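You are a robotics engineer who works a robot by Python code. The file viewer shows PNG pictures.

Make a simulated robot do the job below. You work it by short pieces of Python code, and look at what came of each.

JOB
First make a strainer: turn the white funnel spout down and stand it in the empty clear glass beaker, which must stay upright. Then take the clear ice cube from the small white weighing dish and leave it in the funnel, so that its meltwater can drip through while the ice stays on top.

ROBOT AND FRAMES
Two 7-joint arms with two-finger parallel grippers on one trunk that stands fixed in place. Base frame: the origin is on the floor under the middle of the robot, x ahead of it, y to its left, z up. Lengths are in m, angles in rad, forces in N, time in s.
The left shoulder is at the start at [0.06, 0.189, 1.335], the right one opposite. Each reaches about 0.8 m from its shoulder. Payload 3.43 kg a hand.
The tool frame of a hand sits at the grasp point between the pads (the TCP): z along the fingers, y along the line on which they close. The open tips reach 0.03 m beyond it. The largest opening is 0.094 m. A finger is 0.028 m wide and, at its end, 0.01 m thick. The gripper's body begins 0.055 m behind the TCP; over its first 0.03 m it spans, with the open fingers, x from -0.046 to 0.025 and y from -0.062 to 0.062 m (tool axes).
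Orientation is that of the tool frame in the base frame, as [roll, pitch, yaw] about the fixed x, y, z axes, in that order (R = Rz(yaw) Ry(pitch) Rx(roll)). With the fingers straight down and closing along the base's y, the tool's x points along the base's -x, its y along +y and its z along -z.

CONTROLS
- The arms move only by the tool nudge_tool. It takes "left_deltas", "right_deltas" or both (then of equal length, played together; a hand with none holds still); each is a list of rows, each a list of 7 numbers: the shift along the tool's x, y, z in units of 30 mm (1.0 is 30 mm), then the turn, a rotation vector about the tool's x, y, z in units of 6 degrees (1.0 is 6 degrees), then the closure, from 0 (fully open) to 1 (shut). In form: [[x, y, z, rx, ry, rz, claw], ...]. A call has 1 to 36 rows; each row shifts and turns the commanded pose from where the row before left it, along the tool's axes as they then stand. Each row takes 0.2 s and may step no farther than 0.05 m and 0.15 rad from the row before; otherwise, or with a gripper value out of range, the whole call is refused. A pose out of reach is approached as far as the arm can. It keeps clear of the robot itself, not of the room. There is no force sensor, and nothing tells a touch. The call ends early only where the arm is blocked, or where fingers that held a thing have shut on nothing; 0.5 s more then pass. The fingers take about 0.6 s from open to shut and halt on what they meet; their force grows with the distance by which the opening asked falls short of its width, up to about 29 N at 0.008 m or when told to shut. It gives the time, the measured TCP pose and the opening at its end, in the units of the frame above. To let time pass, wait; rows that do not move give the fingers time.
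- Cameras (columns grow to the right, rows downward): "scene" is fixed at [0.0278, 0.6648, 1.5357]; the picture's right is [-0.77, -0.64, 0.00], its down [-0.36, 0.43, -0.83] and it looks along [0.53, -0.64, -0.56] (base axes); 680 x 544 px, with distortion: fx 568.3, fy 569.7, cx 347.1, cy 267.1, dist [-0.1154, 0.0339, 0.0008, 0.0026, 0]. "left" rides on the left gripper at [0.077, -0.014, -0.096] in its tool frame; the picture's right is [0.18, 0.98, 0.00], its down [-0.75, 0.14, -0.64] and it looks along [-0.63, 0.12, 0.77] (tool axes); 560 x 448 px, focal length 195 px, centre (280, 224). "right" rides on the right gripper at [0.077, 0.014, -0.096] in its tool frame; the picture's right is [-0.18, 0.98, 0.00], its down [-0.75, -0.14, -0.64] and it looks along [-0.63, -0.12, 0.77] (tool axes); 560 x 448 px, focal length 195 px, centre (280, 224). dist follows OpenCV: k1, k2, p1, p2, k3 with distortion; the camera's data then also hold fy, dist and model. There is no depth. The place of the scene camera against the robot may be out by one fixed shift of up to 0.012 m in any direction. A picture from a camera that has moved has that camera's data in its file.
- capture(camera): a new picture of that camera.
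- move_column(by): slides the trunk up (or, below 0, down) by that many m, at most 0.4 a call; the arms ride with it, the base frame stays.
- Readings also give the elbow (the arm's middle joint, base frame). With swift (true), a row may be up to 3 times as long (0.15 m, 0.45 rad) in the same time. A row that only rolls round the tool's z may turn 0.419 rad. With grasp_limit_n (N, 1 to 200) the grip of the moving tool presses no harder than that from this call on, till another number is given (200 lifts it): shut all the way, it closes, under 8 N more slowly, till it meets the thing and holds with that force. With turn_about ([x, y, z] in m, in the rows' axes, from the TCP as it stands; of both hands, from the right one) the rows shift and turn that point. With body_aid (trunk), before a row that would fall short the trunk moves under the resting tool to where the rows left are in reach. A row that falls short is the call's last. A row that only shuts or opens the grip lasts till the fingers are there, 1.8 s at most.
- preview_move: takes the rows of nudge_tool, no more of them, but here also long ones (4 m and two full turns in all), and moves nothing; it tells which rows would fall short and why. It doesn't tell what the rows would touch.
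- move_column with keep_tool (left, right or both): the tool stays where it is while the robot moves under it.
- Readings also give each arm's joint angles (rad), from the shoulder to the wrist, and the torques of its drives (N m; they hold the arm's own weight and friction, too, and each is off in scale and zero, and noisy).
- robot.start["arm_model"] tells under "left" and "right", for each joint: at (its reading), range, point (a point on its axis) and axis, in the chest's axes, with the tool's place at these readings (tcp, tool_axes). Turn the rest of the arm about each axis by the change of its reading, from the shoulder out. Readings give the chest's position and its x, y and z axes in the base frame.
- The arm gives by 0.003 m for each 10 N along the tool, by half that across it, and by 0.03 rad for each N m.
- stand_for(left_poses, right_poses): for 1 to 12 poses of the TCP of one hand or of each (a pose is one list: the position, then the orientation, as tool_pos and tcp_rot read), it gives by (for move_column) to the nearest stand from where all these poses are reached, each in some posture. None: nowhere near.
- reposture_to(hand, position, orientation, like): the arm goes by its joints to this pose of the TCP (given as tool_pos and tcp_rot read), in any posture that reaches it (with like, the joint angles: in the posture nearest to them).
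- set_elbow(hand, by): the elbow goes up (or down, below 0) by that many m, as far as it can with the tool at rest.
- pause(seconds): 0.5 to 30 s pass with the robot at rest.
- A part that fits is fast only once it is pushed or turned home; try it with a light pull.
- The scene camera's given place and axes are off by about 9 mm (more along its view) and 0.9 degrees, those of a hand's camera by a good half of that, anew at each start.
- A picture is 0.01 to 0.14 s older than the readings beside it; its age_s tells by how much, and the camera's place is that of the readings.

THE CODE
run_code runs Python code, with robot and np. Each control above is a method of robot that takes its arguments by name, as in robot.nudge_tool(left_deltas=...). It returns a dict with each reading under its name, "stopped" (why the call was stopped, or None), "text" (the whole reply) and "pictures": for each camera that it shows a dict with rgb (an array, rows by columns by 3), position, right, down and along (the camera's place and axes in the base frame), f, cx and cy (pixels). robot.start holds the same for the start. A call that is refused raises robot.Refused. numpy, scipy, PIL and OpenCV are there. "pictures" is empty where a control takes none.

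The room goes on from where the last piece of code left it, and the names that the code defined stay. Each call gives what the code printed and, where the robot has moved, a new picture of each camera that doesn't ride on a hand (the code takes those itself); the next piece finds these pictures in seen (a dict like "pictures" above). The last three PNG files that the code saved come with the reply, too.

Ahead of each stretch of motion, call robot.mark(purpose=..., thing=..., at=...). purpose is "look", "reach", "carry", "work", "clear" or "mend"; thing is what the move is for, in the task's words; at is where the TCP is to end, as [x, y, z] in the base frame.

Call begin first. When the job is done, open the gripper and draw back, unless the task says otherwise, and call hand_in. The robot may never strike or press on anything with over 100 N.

Request:
begin()

```text
The code runs in /workdir/runs/start0.
t: 0.0
left_tool_pos: [0.3635, 0.1972, 1.2064]
left_tcp_rot: [-3.141, -0.003, 3.141]
left_width: 0.0939
left_joint angles: [0.031, 0.15, 0.305, 2.105, 0.0, 0.579, -0.031]
left_joint torques: [-0.17, -9.65, -6.33, -3.67, -0.03, 0.1, 0.09]
left_elbow: [0.1858, 0.1901, 1.618]
right_tool_pos: [0.2713, -0.3468, 1.254]
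right_tcp_rot: [3.142, -0.002, -3.14]
right_width: 0.0941
right_joint angles: [0.642, 0.026, 0.122, 2.297, 0.0, 0.698, -0.642]
right_joint torques: [0.71, -6.47, -5.27, -3.4, 0.08, -0.04, 0.0]
right_elbow: [0.1088, -0.2287, 1.6497]
trunk travel left (down, up): [-0.907, 0.083]
chest position: [0.0008, -0.0001, 1.3338]
chest axes: [[1.0, 0.0, -0.0008], [0.0, 1.0, 0.0003], [0.0008, -0.0003, 1.0]]
at 0 s; pictures: scene
```

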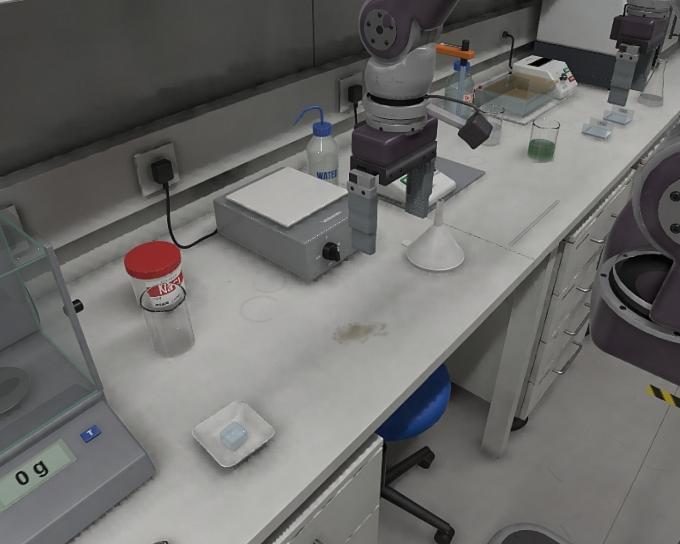

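```python
from PIL import Image
import cv2
print(robot.start.keys())
print(robot.start['arm_model'])
pics={}
for c in ['scene','left','right']:
    r=robot.capture(camera=c)
    p=r['pictures'][c]
    pics[c]=p
    print({k:v for k,v in p.items() if k!='rgb'})
    im=Image.fromarray(p['rgb']); im=im.resize((im.width*2,im.height*2),Image.LANCZOS); im.save(c+'0.png')
print(r['text'])
```

```text
dict_keys(['stopped', 'text', 't', 'left_tool_pos', 'left_tcp_rot', 'left_width', 'left_joint angles', 'left_joint torques', 'left_elbow', 'right_tool_pos', 'right_tcp_rot', 'right_width', 'right_joint angles', 'right_joint torques', 'right_elbow', 'trunk travel left (down, up)', 'chest position', 'chest axes', 'pictures', 'arm_model'])
{'left': {'at': [0.03211, 0.15062, 0.30596, 2.10504, 0.0, 0.58015, -0.03211], 'range': [[-2.25147, 2.25147], [-0.31416, 2.70526], [-0.45379, 1.65806], [0.03491, 2.56563], [-2.86234, 2.86234], [-2.00713, 0.95993], [-3.00197, 3.00197]], 'point': [[0.059, 0.1892, -0.0996], [0.0589, 0.1893, 0.0004], [0.0826, 0.1901, 0.1574], [0.1836, 0.1934, 0.2847], [0.26, 0.1958, 0.2313], [0.3609, 0.199, 0.0776], [0.3609, 0.199, 0.0076]], 'axis': [[-0.0008, 0.0003, 1.0], [-0.032, 0.9995, -0.0004], [-0.032, 0.9995, -0.0004], [-0.032, 0.9995, -0.0004], [-0.5485, -0.0173, 0.836], [-0.032, 0.9995, -0.0004], [-0.0007, 0.0003, 1.0]], 'slides': [False, False, False, False, False, False, False], 'tcp': [0.361, 0.1989, -0.1274], 'tool_axes': [[-1.0, 0.0001, -0.0007], [0.0001, 1.0, -0.0003], [0.0007, -0.0003, -1.0]]}, 'right': {'at': [0.64158, 0.02548, 0.12217, 2.29633, -0.00017, 0.69778, -0.64158], 'range': [[-2.25147, 2.25147], [-0.31416, 2.70526], [-0.45379, 1.65806], [0.03491, 2.56563], [-2.86234, 2.86234], [-2.00713, 0.95993], [-3.00197, 3.00197]], 'point': [[0.059, -0.1884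, -0.0995], [0.0589, -0.1884, 0.0005], [0.062, -0.1908, 0.1592], [0.1081, -0.2252, 0.3112], [0.174, -0.2744, 0.2672], [0.2687, -0.3452, 0.1264], [0.2688, -0.3452, 0.0564]], 'axis': [[0.0008, -0.0003, -1.0], [0.5985, 0.8011, 0.0002], [0.5985, 0.8011, 0.0002], [0.5985, 0.8011, 0.0002], [0.5153, -0.3848, -0.7657], [0.5984, 0.8012, 0.0002], [0.0007, -0.0003, -1.0]], 'slides': [False, False, False, False, False, False, False], 'tcp': [0.2689, -0.3452, -0.0786], 'tool_axes': [[-1.0, -0.0001, -0.0007], [-0.0001, 1.0, -0.0003], [0.0007, -0.0003, -1.0]]}}
{'position': array([0.0278, 0.6648, 1.5357]), 'right': array([-0.7715, -0.6362,  0.    ]), 'down': array([-0.3565,  0.4324, -0.8282]), 'along': array([ 0.5269, -0.639 , -0.5604]), 'f': 568.3, 'cx': 347.1, 'cy': 267.1, 'fy': 569.7, 'dist': array([-0.1154,  0.0339,  0.0008,  0.0026,  0.    ]), 'model': 'radial', 'age_s': 0.095}
{'position': array([0.2873, 0.1858, 1.3032]), 'right': array([-0.1846,  0.9828,  0.0013]), 'down': array([0.7541, 0.1407, 0.6415]), 'along': array([ 0.6303,  0.1193, -0.7671]), 'f': 195.2, 'cx': 280.0, 'cy': 224.0, 'age_s': 0.017}
{'position': array([ 0.1938, -0.331 ,  1.3511]), 'right': array([1.843e-01, 9.828e-01, 4.000e-04]), 'down': array([ 0.7544, -0.1417,  0.6409]), 'along': array([ 0.6299, -0.1179, -0.7676]), 'f': 195.2, 'cx': 280.0, 'cy': 224.0, 'age_s': 0.024}
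taken
at 0 s; pictures: scene0.png, left0.png, right0.png
```

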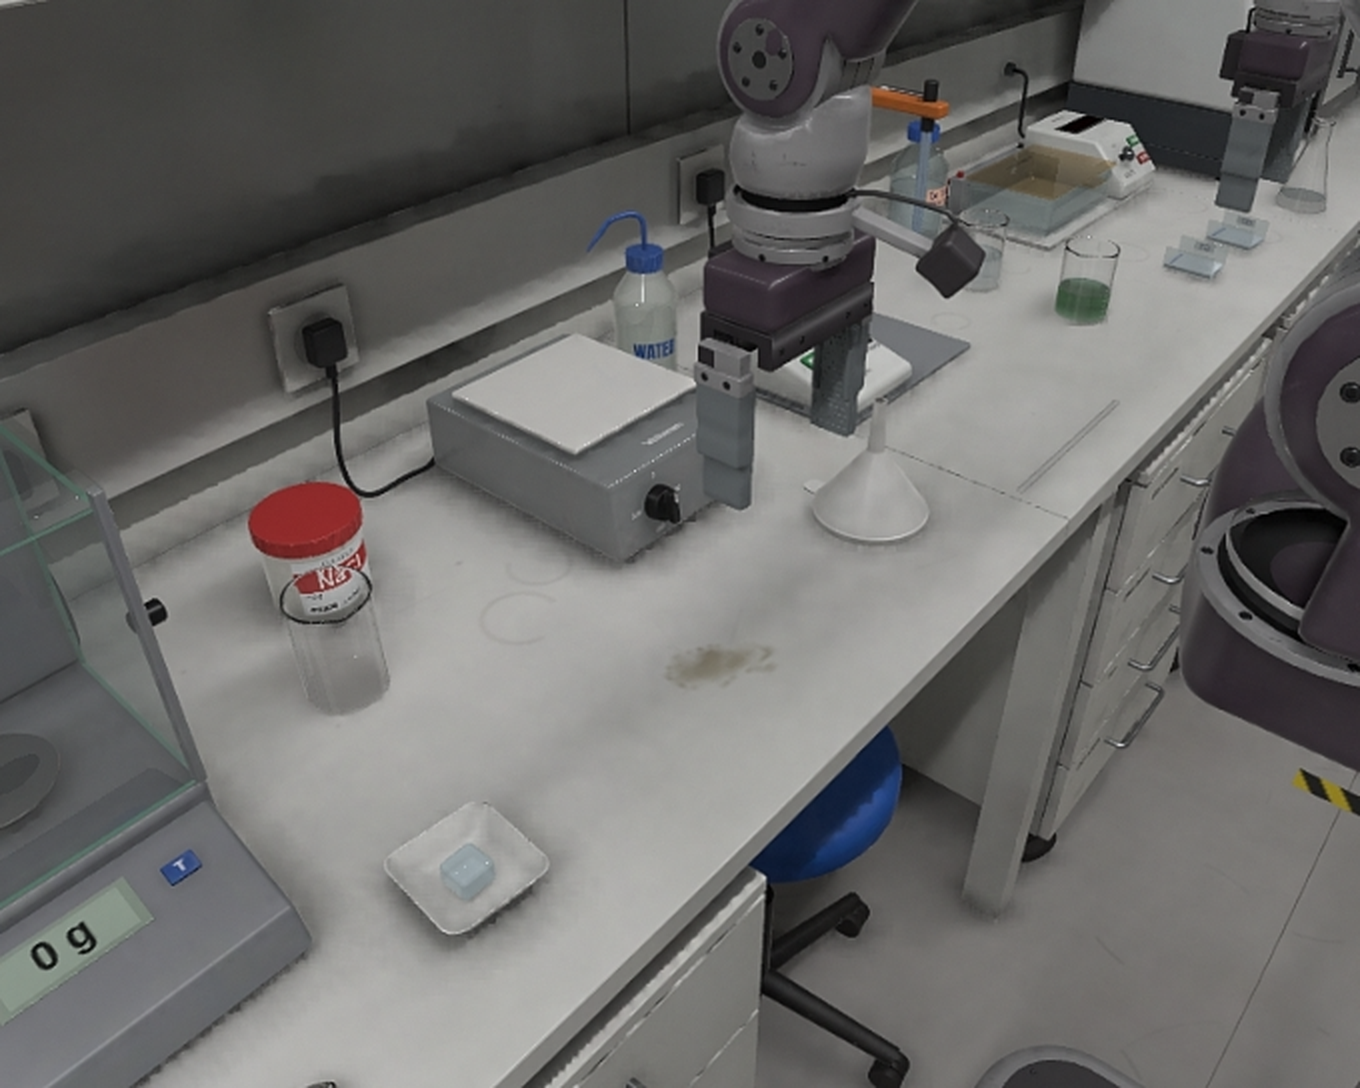

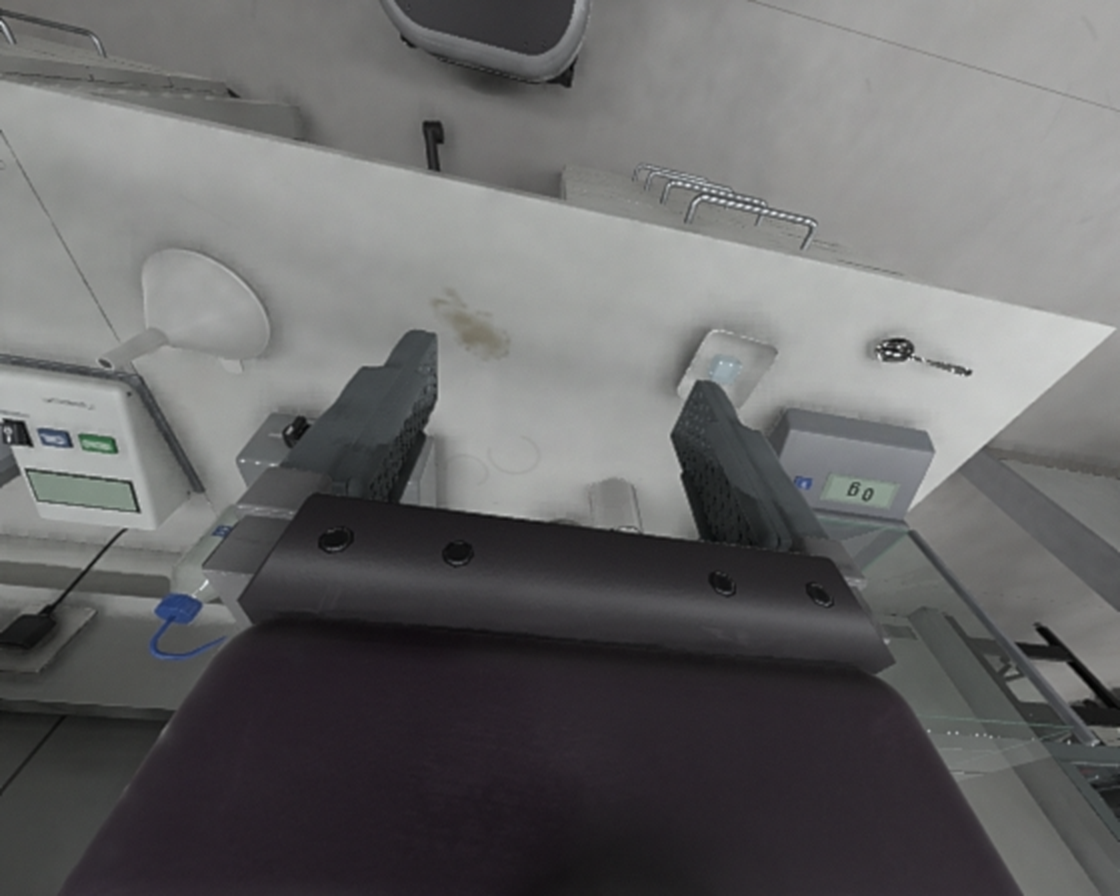

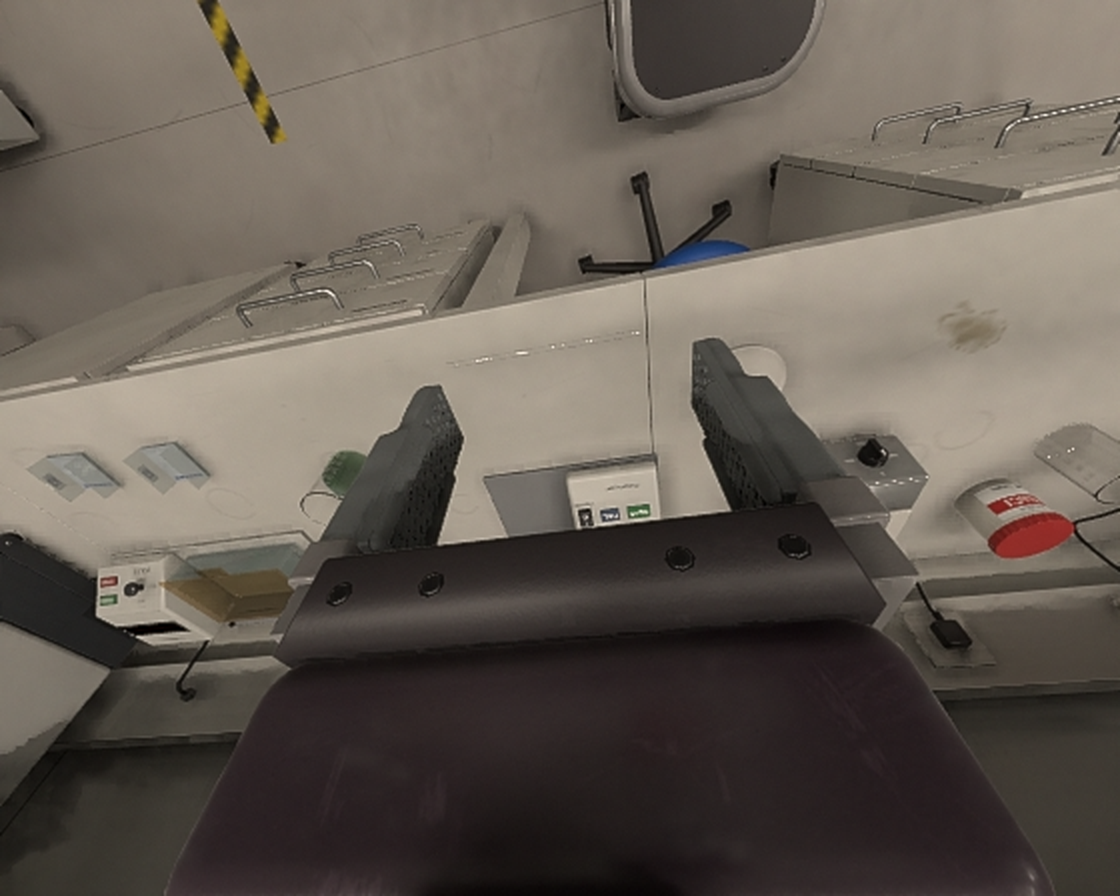

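```python
from scipy.spatial.transform import Rotation as Rot
from PIL import ImageDraw
def ray(p,u,v):
    f=p['f']; fy=p.get('fy',f)
    if 'dist' in p:
        K=np.array([[f,0,p['cx']],[0,fy,p['cy']],[0,0,1]])
        x,y=cv2.undistortPoints(np.array([[[u,v]]],float),K,np.array(p['dist'],float))[0,0]
    else:
        x=(u-p['cx'])/f;y=(v-p['cy'])/fy
    d=x*np.array(p['right'])+y*np.array(p['down'])+np.array(p['along'])
    return np.array(p['position']),d/np.linalg.norm(d)
def proj(p,P):
    P=np.atleast_2d(np.array(P,float))-p['position']
    c=np.stack([P@p['right'],P@p['down'],P@p['along']],1)
    f=p['f']; fy=p.get('fy',f)
    K=np.array([[f,0,p['cx']],[0,fy,p['cy']],[0,0,1]])
    uv,_=cv2.projectPoints(c,np.zeros(3),np.zeros(3),K,np.array(p.get('dist',np.zeros(5)),float))
    return uv[:,0]
def onz(p,u,v,z):
    o,d=ray(p,u,v); return o+d*(z-o[2])/d[2]
def tri(*obs):
    A=np.zeros((3,3));b=np.zeros(3);R=[]
    for p,u,v in obs:
        o,d=ray(p,u,v);M=np.eye(3)-np.outer(d,d);A+=M;b+=M@o;R.append((M,o))
    X=np.linalg.solve(A,b)
    return X,[float(np.linalg.norm(M@(X-o))) for M,o in R]
def crop(p,box,s,name,pts=None,grid=10,gain=None):
    x0,y0,x1,y1=box
    a=p['rgb'][y0:y1,x0:x1]
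    if gain:
        a=a.astype(float);lo,hi=np.percentile(a,[gain,100-0.2]);a=np.clip((a-lo)/(hi-lo)*255,0,255).astype(np.uint8)
    im=Image.fromarray(a).resize(((x1-x0)*s,(y1-y0)*s),Image.BICUBIC)
    d=ImageDraw.Draw(im)
    for x in range((x0//grid+1)*grid,x1,grid):
        X=(x-x0+.5)*s; d.line([(X,0),(X,8)],fill=(255,255,0)); d.text((X+2,8),str(x),fill=(255,0,0))
    for y in range((y0//grid+1)*grid,y1,grid):
        Y=(y-y0+.5)*s; d.line([(0,Y),(8,Y)],fill=(255,255,0)); d.text((10,Y-5),str(y),fill=(255,0,0))
    if pts is not None:
        for u,v in pts:
            X=(u-x0+.5)*s;Y=(v-y0+.5)*s; d.ellipse([X-1.2,Y-1.2,X+1.2,Y+1.2],fill=(255,0,0))
    im.save(name)
crop(pics['scene'],(385,185,485,285),10,'a.png',gain=2)
crop(pics['left'],(35,110,150,200),9,'b.png',gain=2)
crop(pics['scene'],(110,260,290,480),5,'c.png')
```

```text
at 0 s; pictures: a.png, b.png, c.png
```

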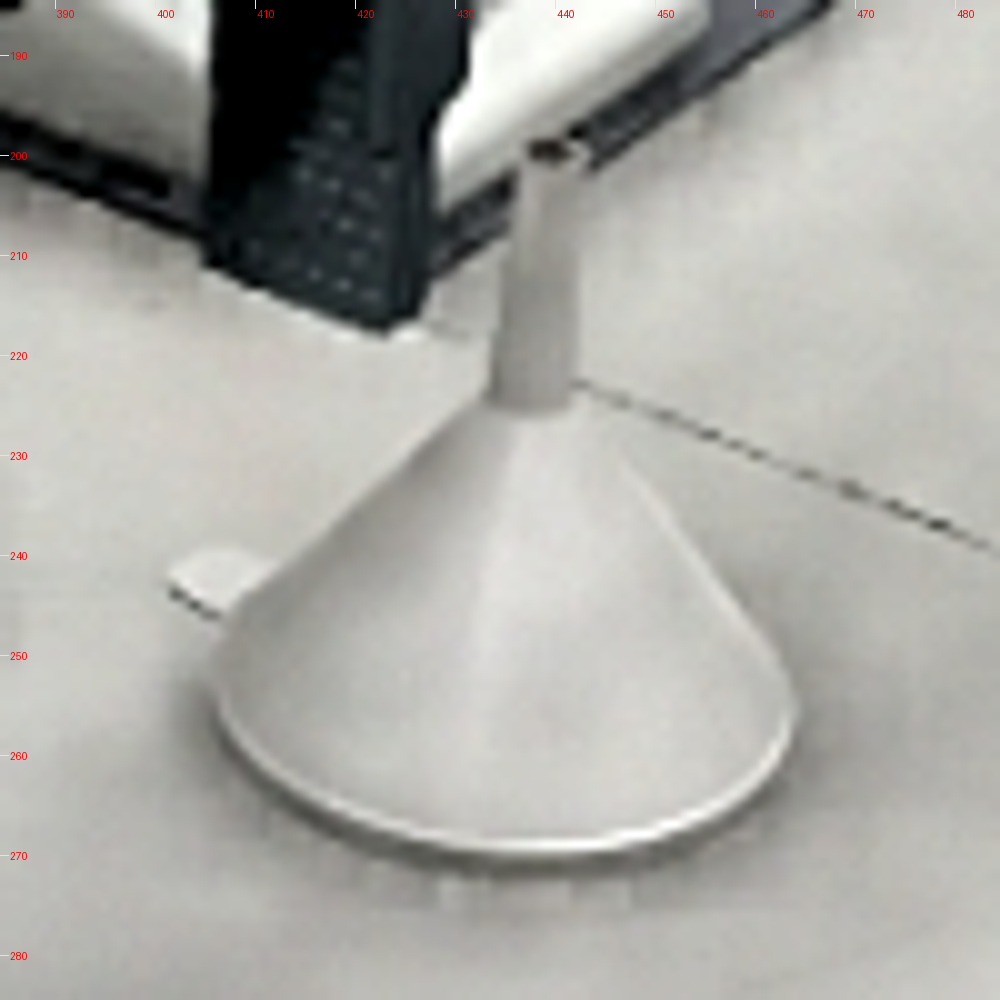

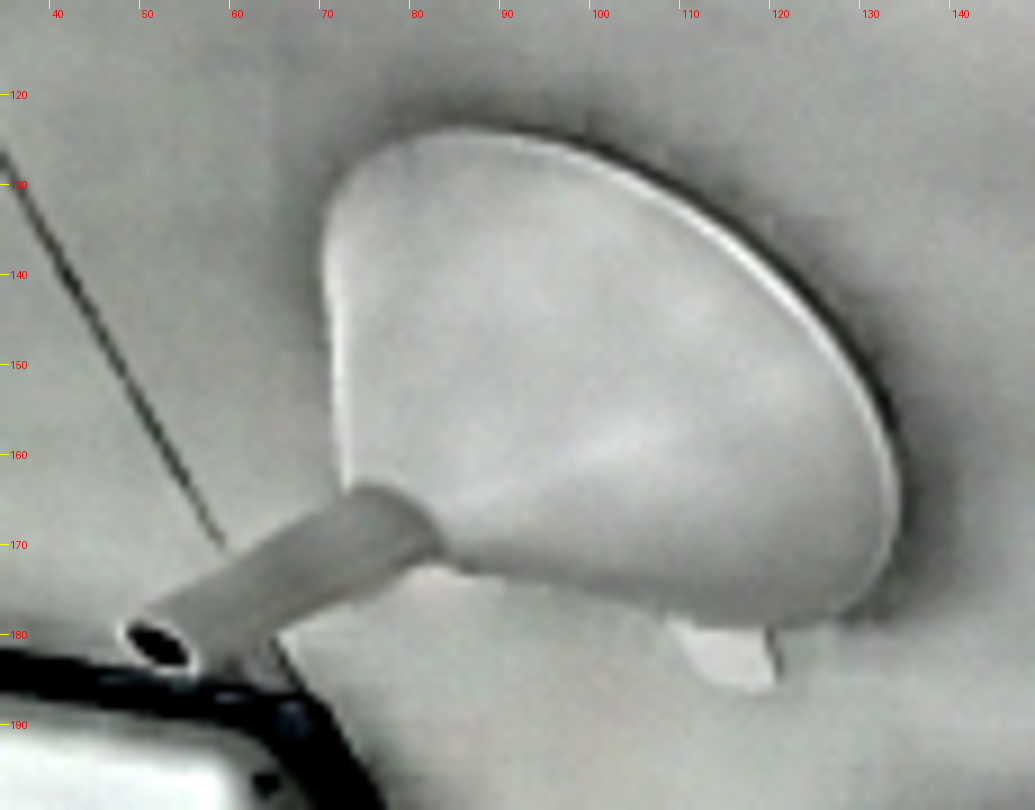

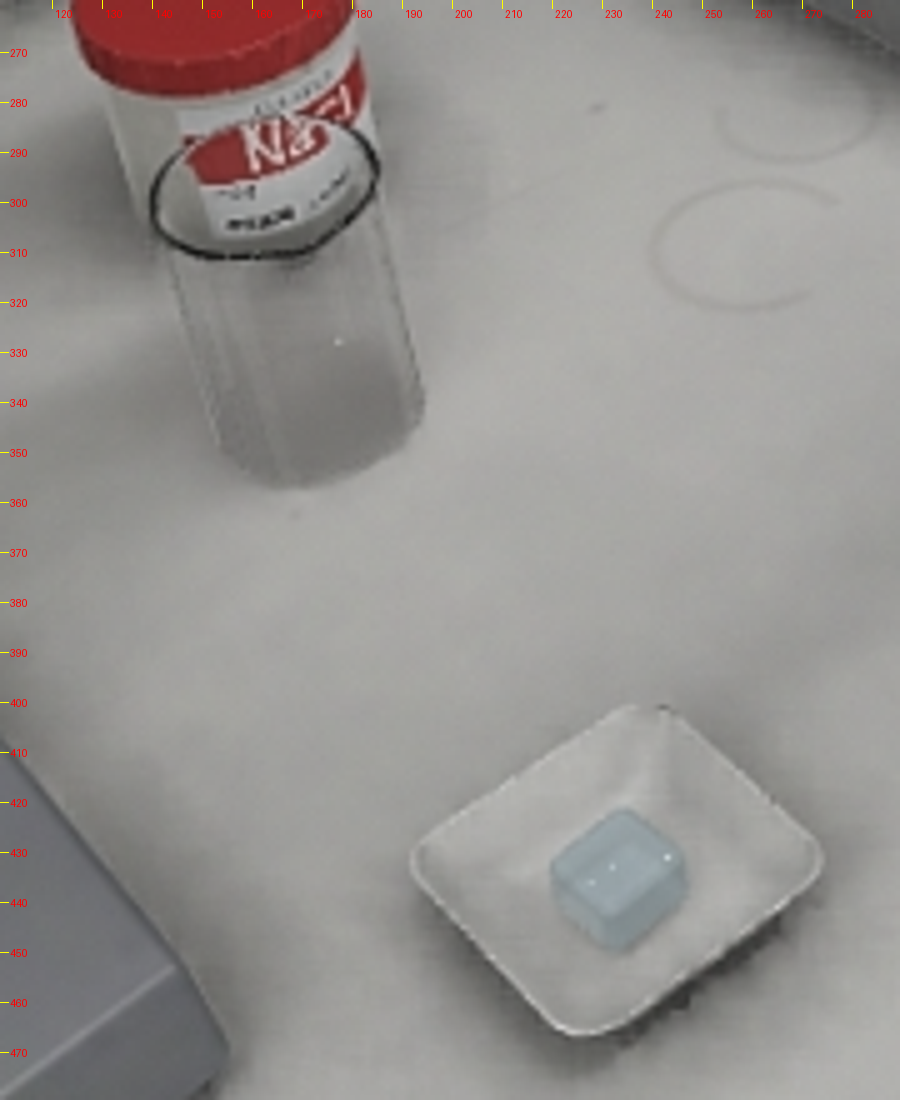

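```python
S,L,R_=pics['scene'],pics['left'],pics['right']
print('tip',tri((S,439.3,199.5),(L,52,181.3)))
print('neck',tri((S,437.5,223.5),(L,78,168)))
print('tab',tri((S,401,242.5),(L,120.5,186)))
print('ice',tri((S,233.5,435),(L,362.5,184.5)))
print('stain',tri((S,358,332),(L,237,163),(R_,486,164)))
print('ring',tri((S,260,308.5),(L,257,227)))
print('knob',tri((S,331,251),(L,148,215),(R_,437,226)))
print('beakerbase',tri((S,173,342),(L,306,248),(R_,534,222)))
crop(L,(280,150,400,280),8,'a.png',gain=2)
crop(R_,(460,190,560,290),10,'b.png',gain=2)
crop(R_,(300,110,420,240),8,'c.png',gain=2)
```

```text
tip (array([0.3910326 , 0.01991186, 1.16093132]), [0.0025854979773248235, 0.002585497977324806])
neck (array([ 0.41334824, -0.01774329,  1.0972754 ]), [0.004567045446580419, 0.004567045446580383])
tab (array([ 0.486798  , -0.03783121,  1.02236905]), [1.8689061652747937e-05, 1.8689061652737854e-05])
ice (array([0.44728924, 0.38761677, 0.94667744]), [0.0009587674686067897, 0.0009587674686068553])
stain (array([0.46390806, 0.11420557, 0.91788206]), [0.01288392601278201, 0.015378912429213803, 0.008909844568403495])
ring (array([0.60145581, 0.18906118, 0.95312114]), [0.0056081610430729735, 0.005608161043073206])
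knob (array([ 0.5847122 , -0.00818256,  0.98303848]), [0.0278596814753434, 0.027686995235720855, 0.00932097199690515])
beakerbase (array([0.67494244, 0.3234736 , 0.92435521]), [0.00789261712185227, 0.010089924368571045, 0.007430248453098512])
at 0 s; pictures: a.png, b.png, c.png
```

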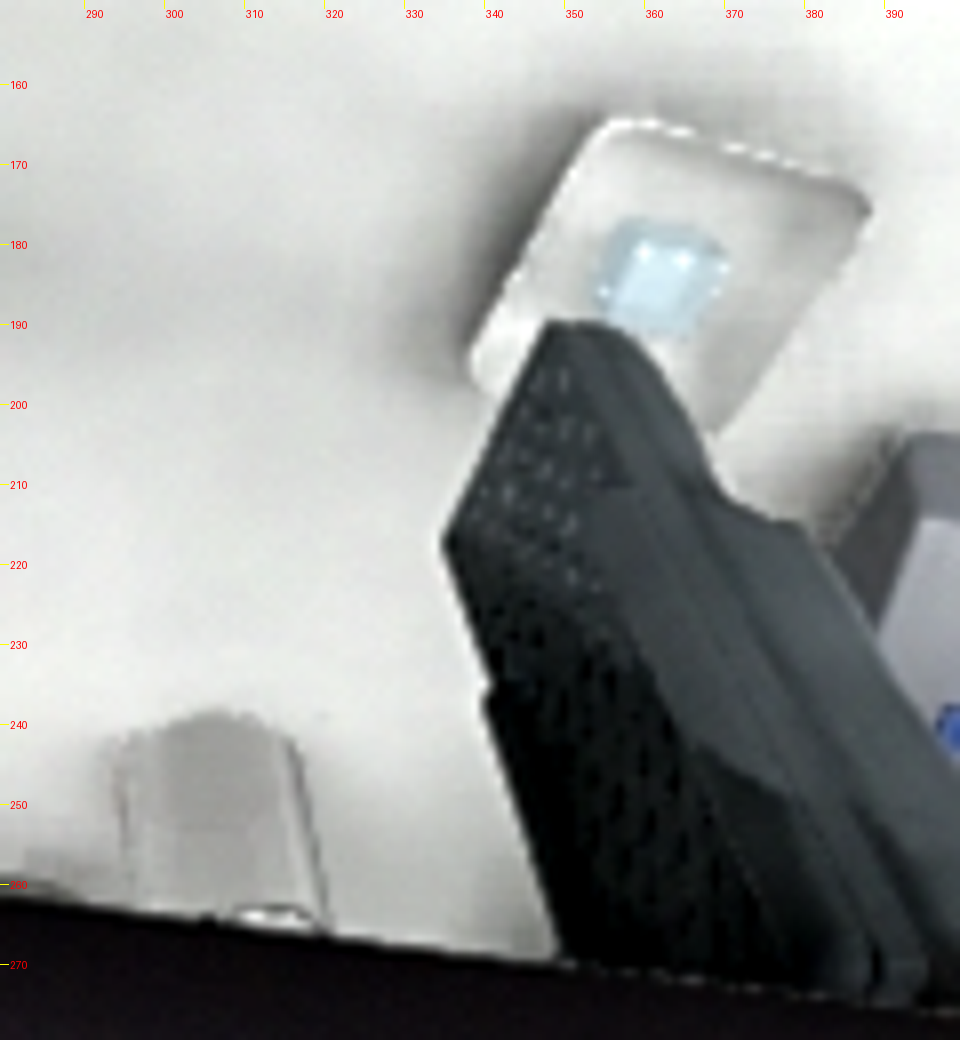

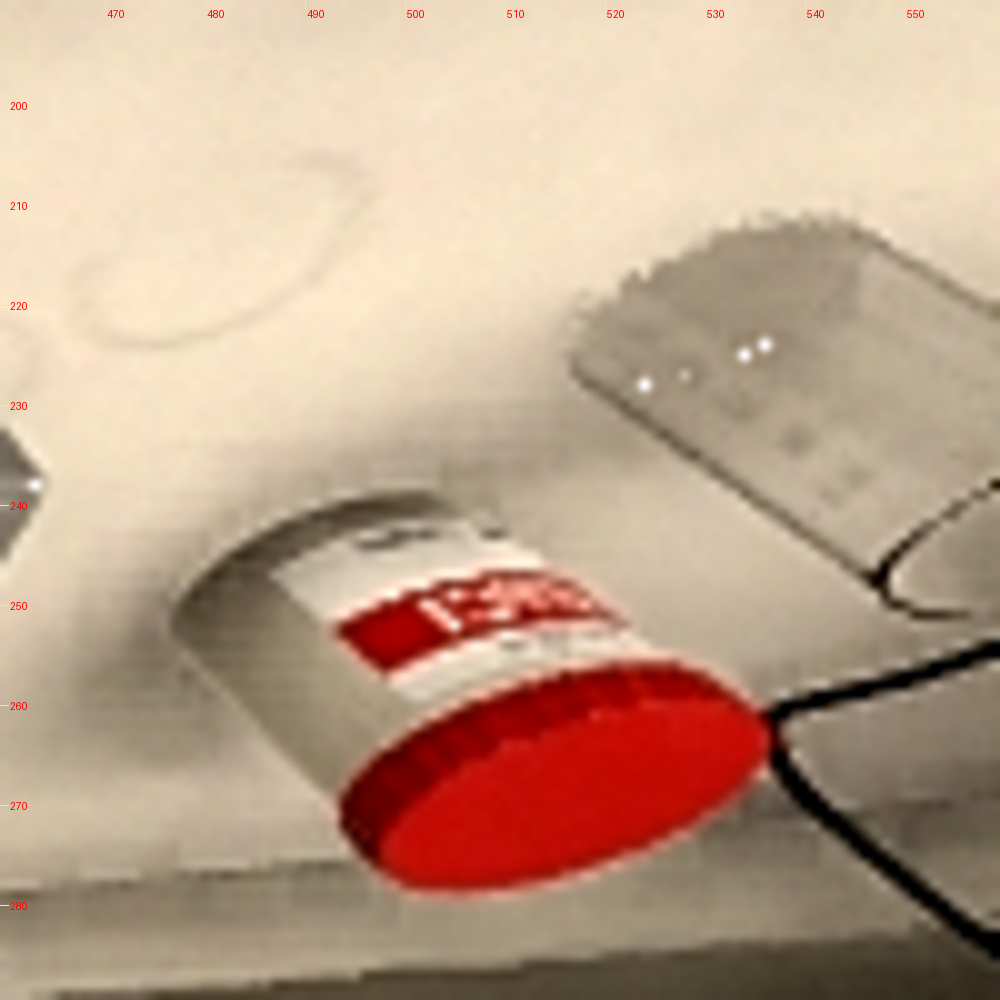

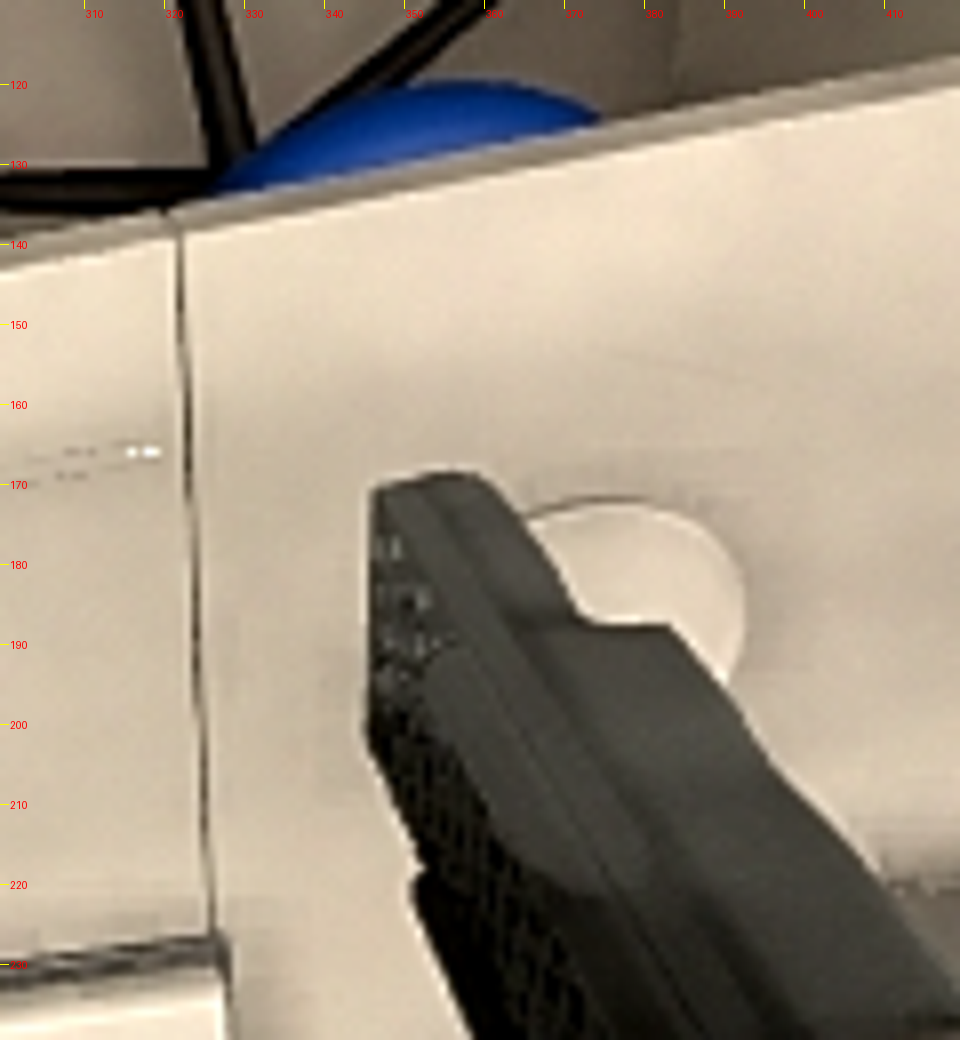

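```python
crop(S,(200,90,460,360),5,'a.png',grid=20)
crop(L,(0,130,280,340),5,'b.png',grid=20)
crop(R_,(280,130,560,340),5,'c.png',grid=20)
```

```text
at 0 s; pictures: a.png, b.png, c.png
```

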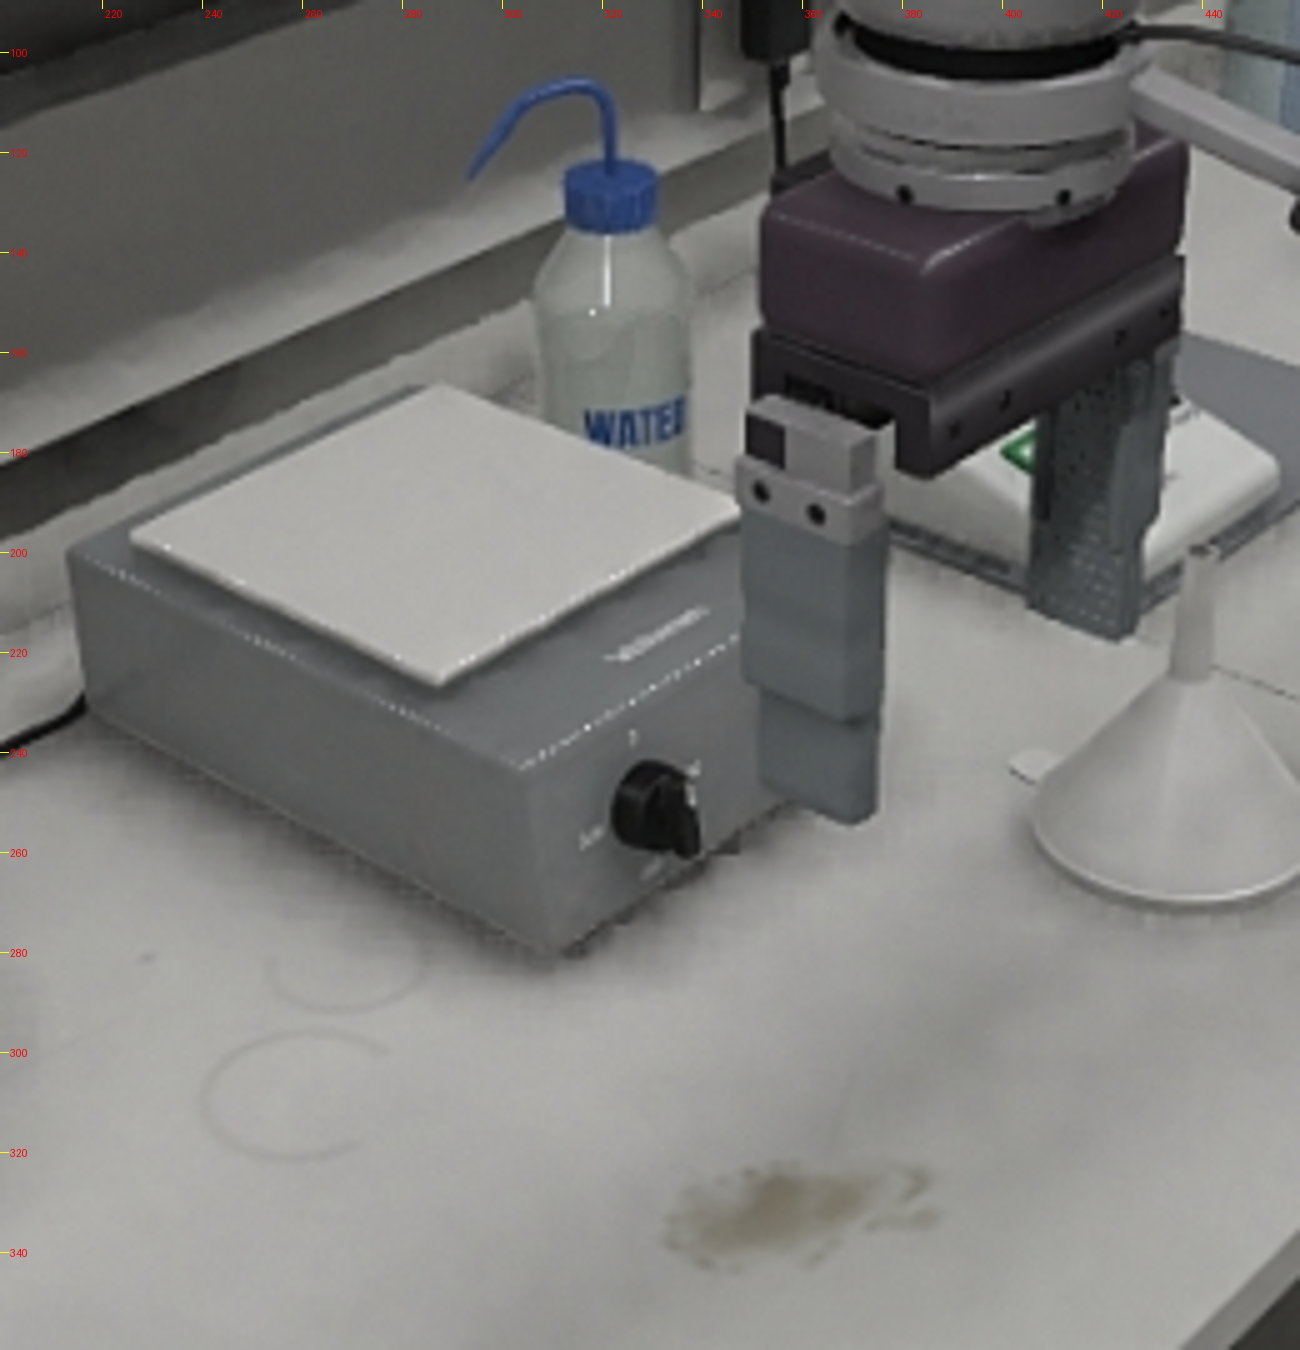

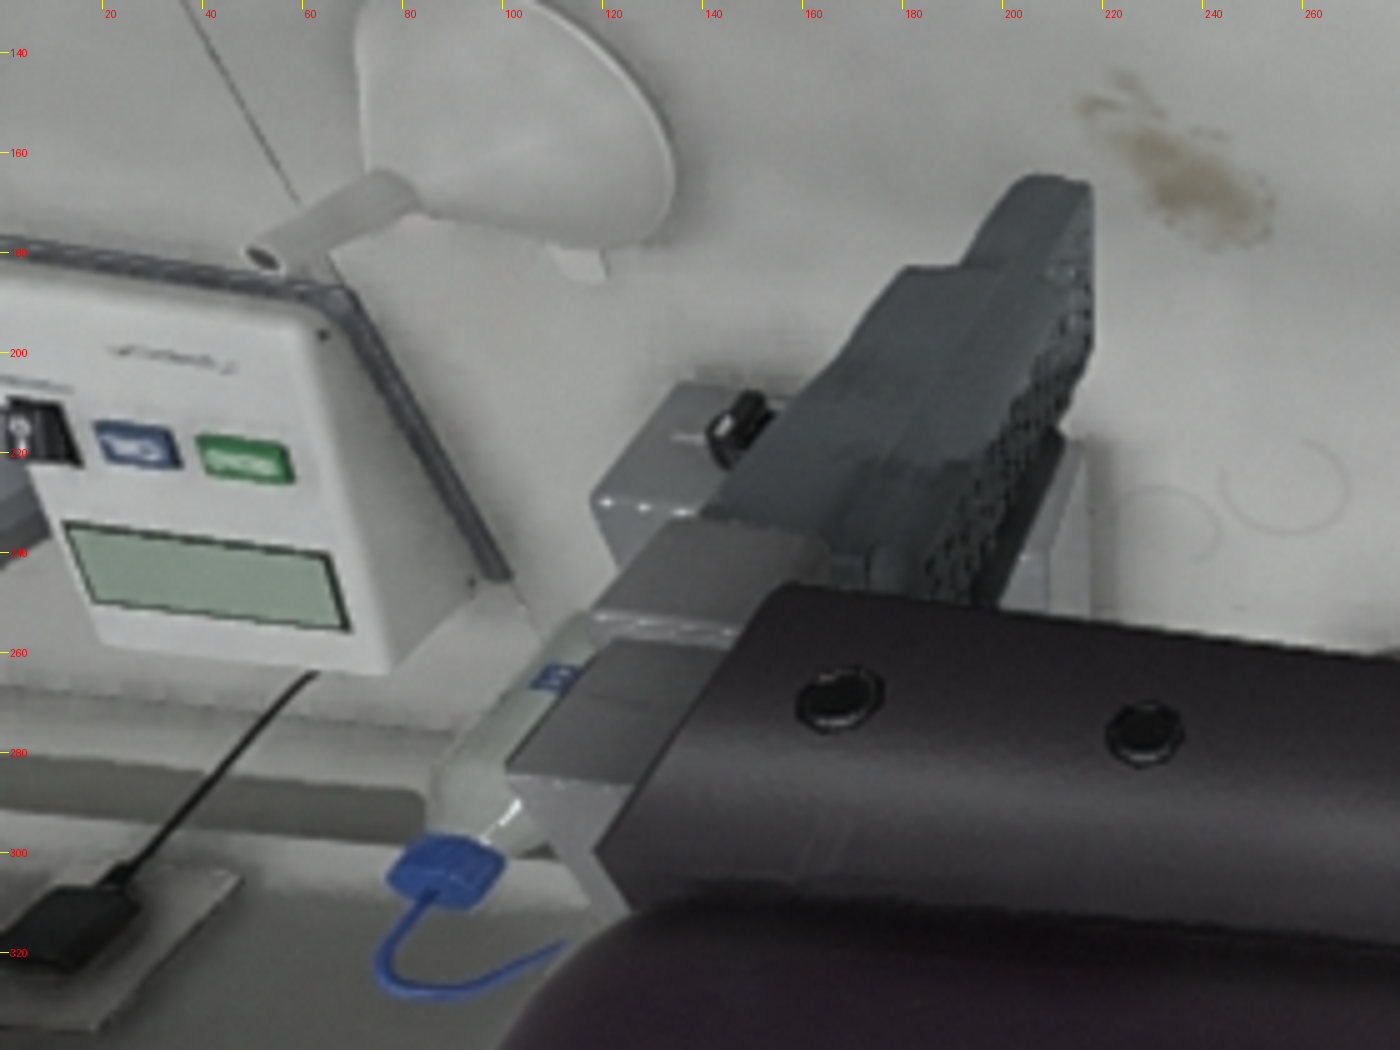

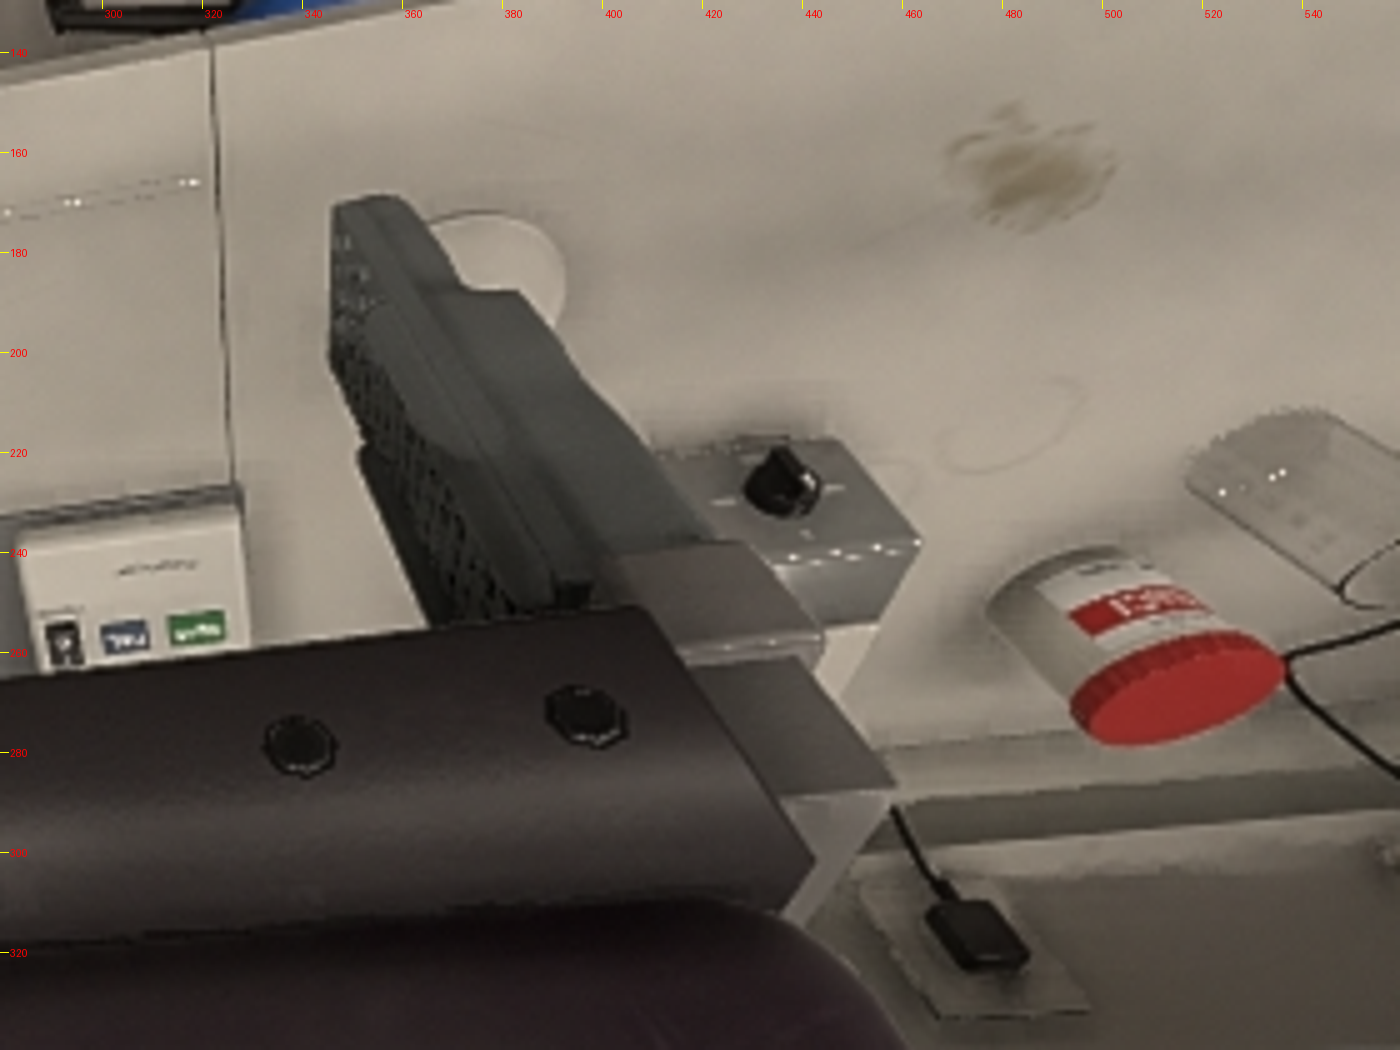

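```python
def pose(r,h):
    return np.array(r[h+'_tool_pos'],float),Rot.from_euler('xyz',r[h+'_tcp_rot']).as_matrix()
st=robot.start
for h,p in (('left',L),('right',R_)):
    P,Rm=pose(st,h)
    T=np.array([[sx*.014,sy*.047,.03] for sy in(-1,1) for sx in(1,-1)])
    W=P+T@Rm.T
    print(h,proj(p,W).round(1).tolist(),'scene',proj(S,W).round(1).tolist())
    print(Rm.T@(p['position']-P),Rm.T@p['right'],Rm.T@p['down'],Rm.T@p['along'])
crop(S,(460,20,680,280),5,'a.png',grid=20)
crop(R_,(0,130,280,340),5,'b.png',grid=20)
crop(L,(280,70,560,300),5,'c.png',grid=20)
```

```text
left [[211.1, 165.6], [212.5, 200.0], [342.3, 188.3], [329.2, 217.7]] scene [[411.5, 234.9], [393.0, 227.6], [364.4, 268.0], [345.2, 259.4]]
[ 0.07648329 -0.01150239 -0.09656419] [ 0.18518549  0.98268981 -0.00132684] [-0.75208859  0.14076534 -0.6438427 ] [-0.63252765  0.12012701  0.7651348 ]
right [[212.5, 190.9], [226.1, 219.8], [341.7, 168.5], [341.2, 202.1]] scene [[628.1, 107.8], [612.4, 104.3], [611.7, 121.3], [595.2, 117.3]]
[ 0.07766878  0.01588392 -0.09695133] [-0.18586385  0.98250483 -0.00117195] [-0.75289006 -0.14316299 -0.6423488 ] [-0.63124537 -0.11859089  0.76638741]
at 0 s; pictures: a.png, b.png, c.png
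```

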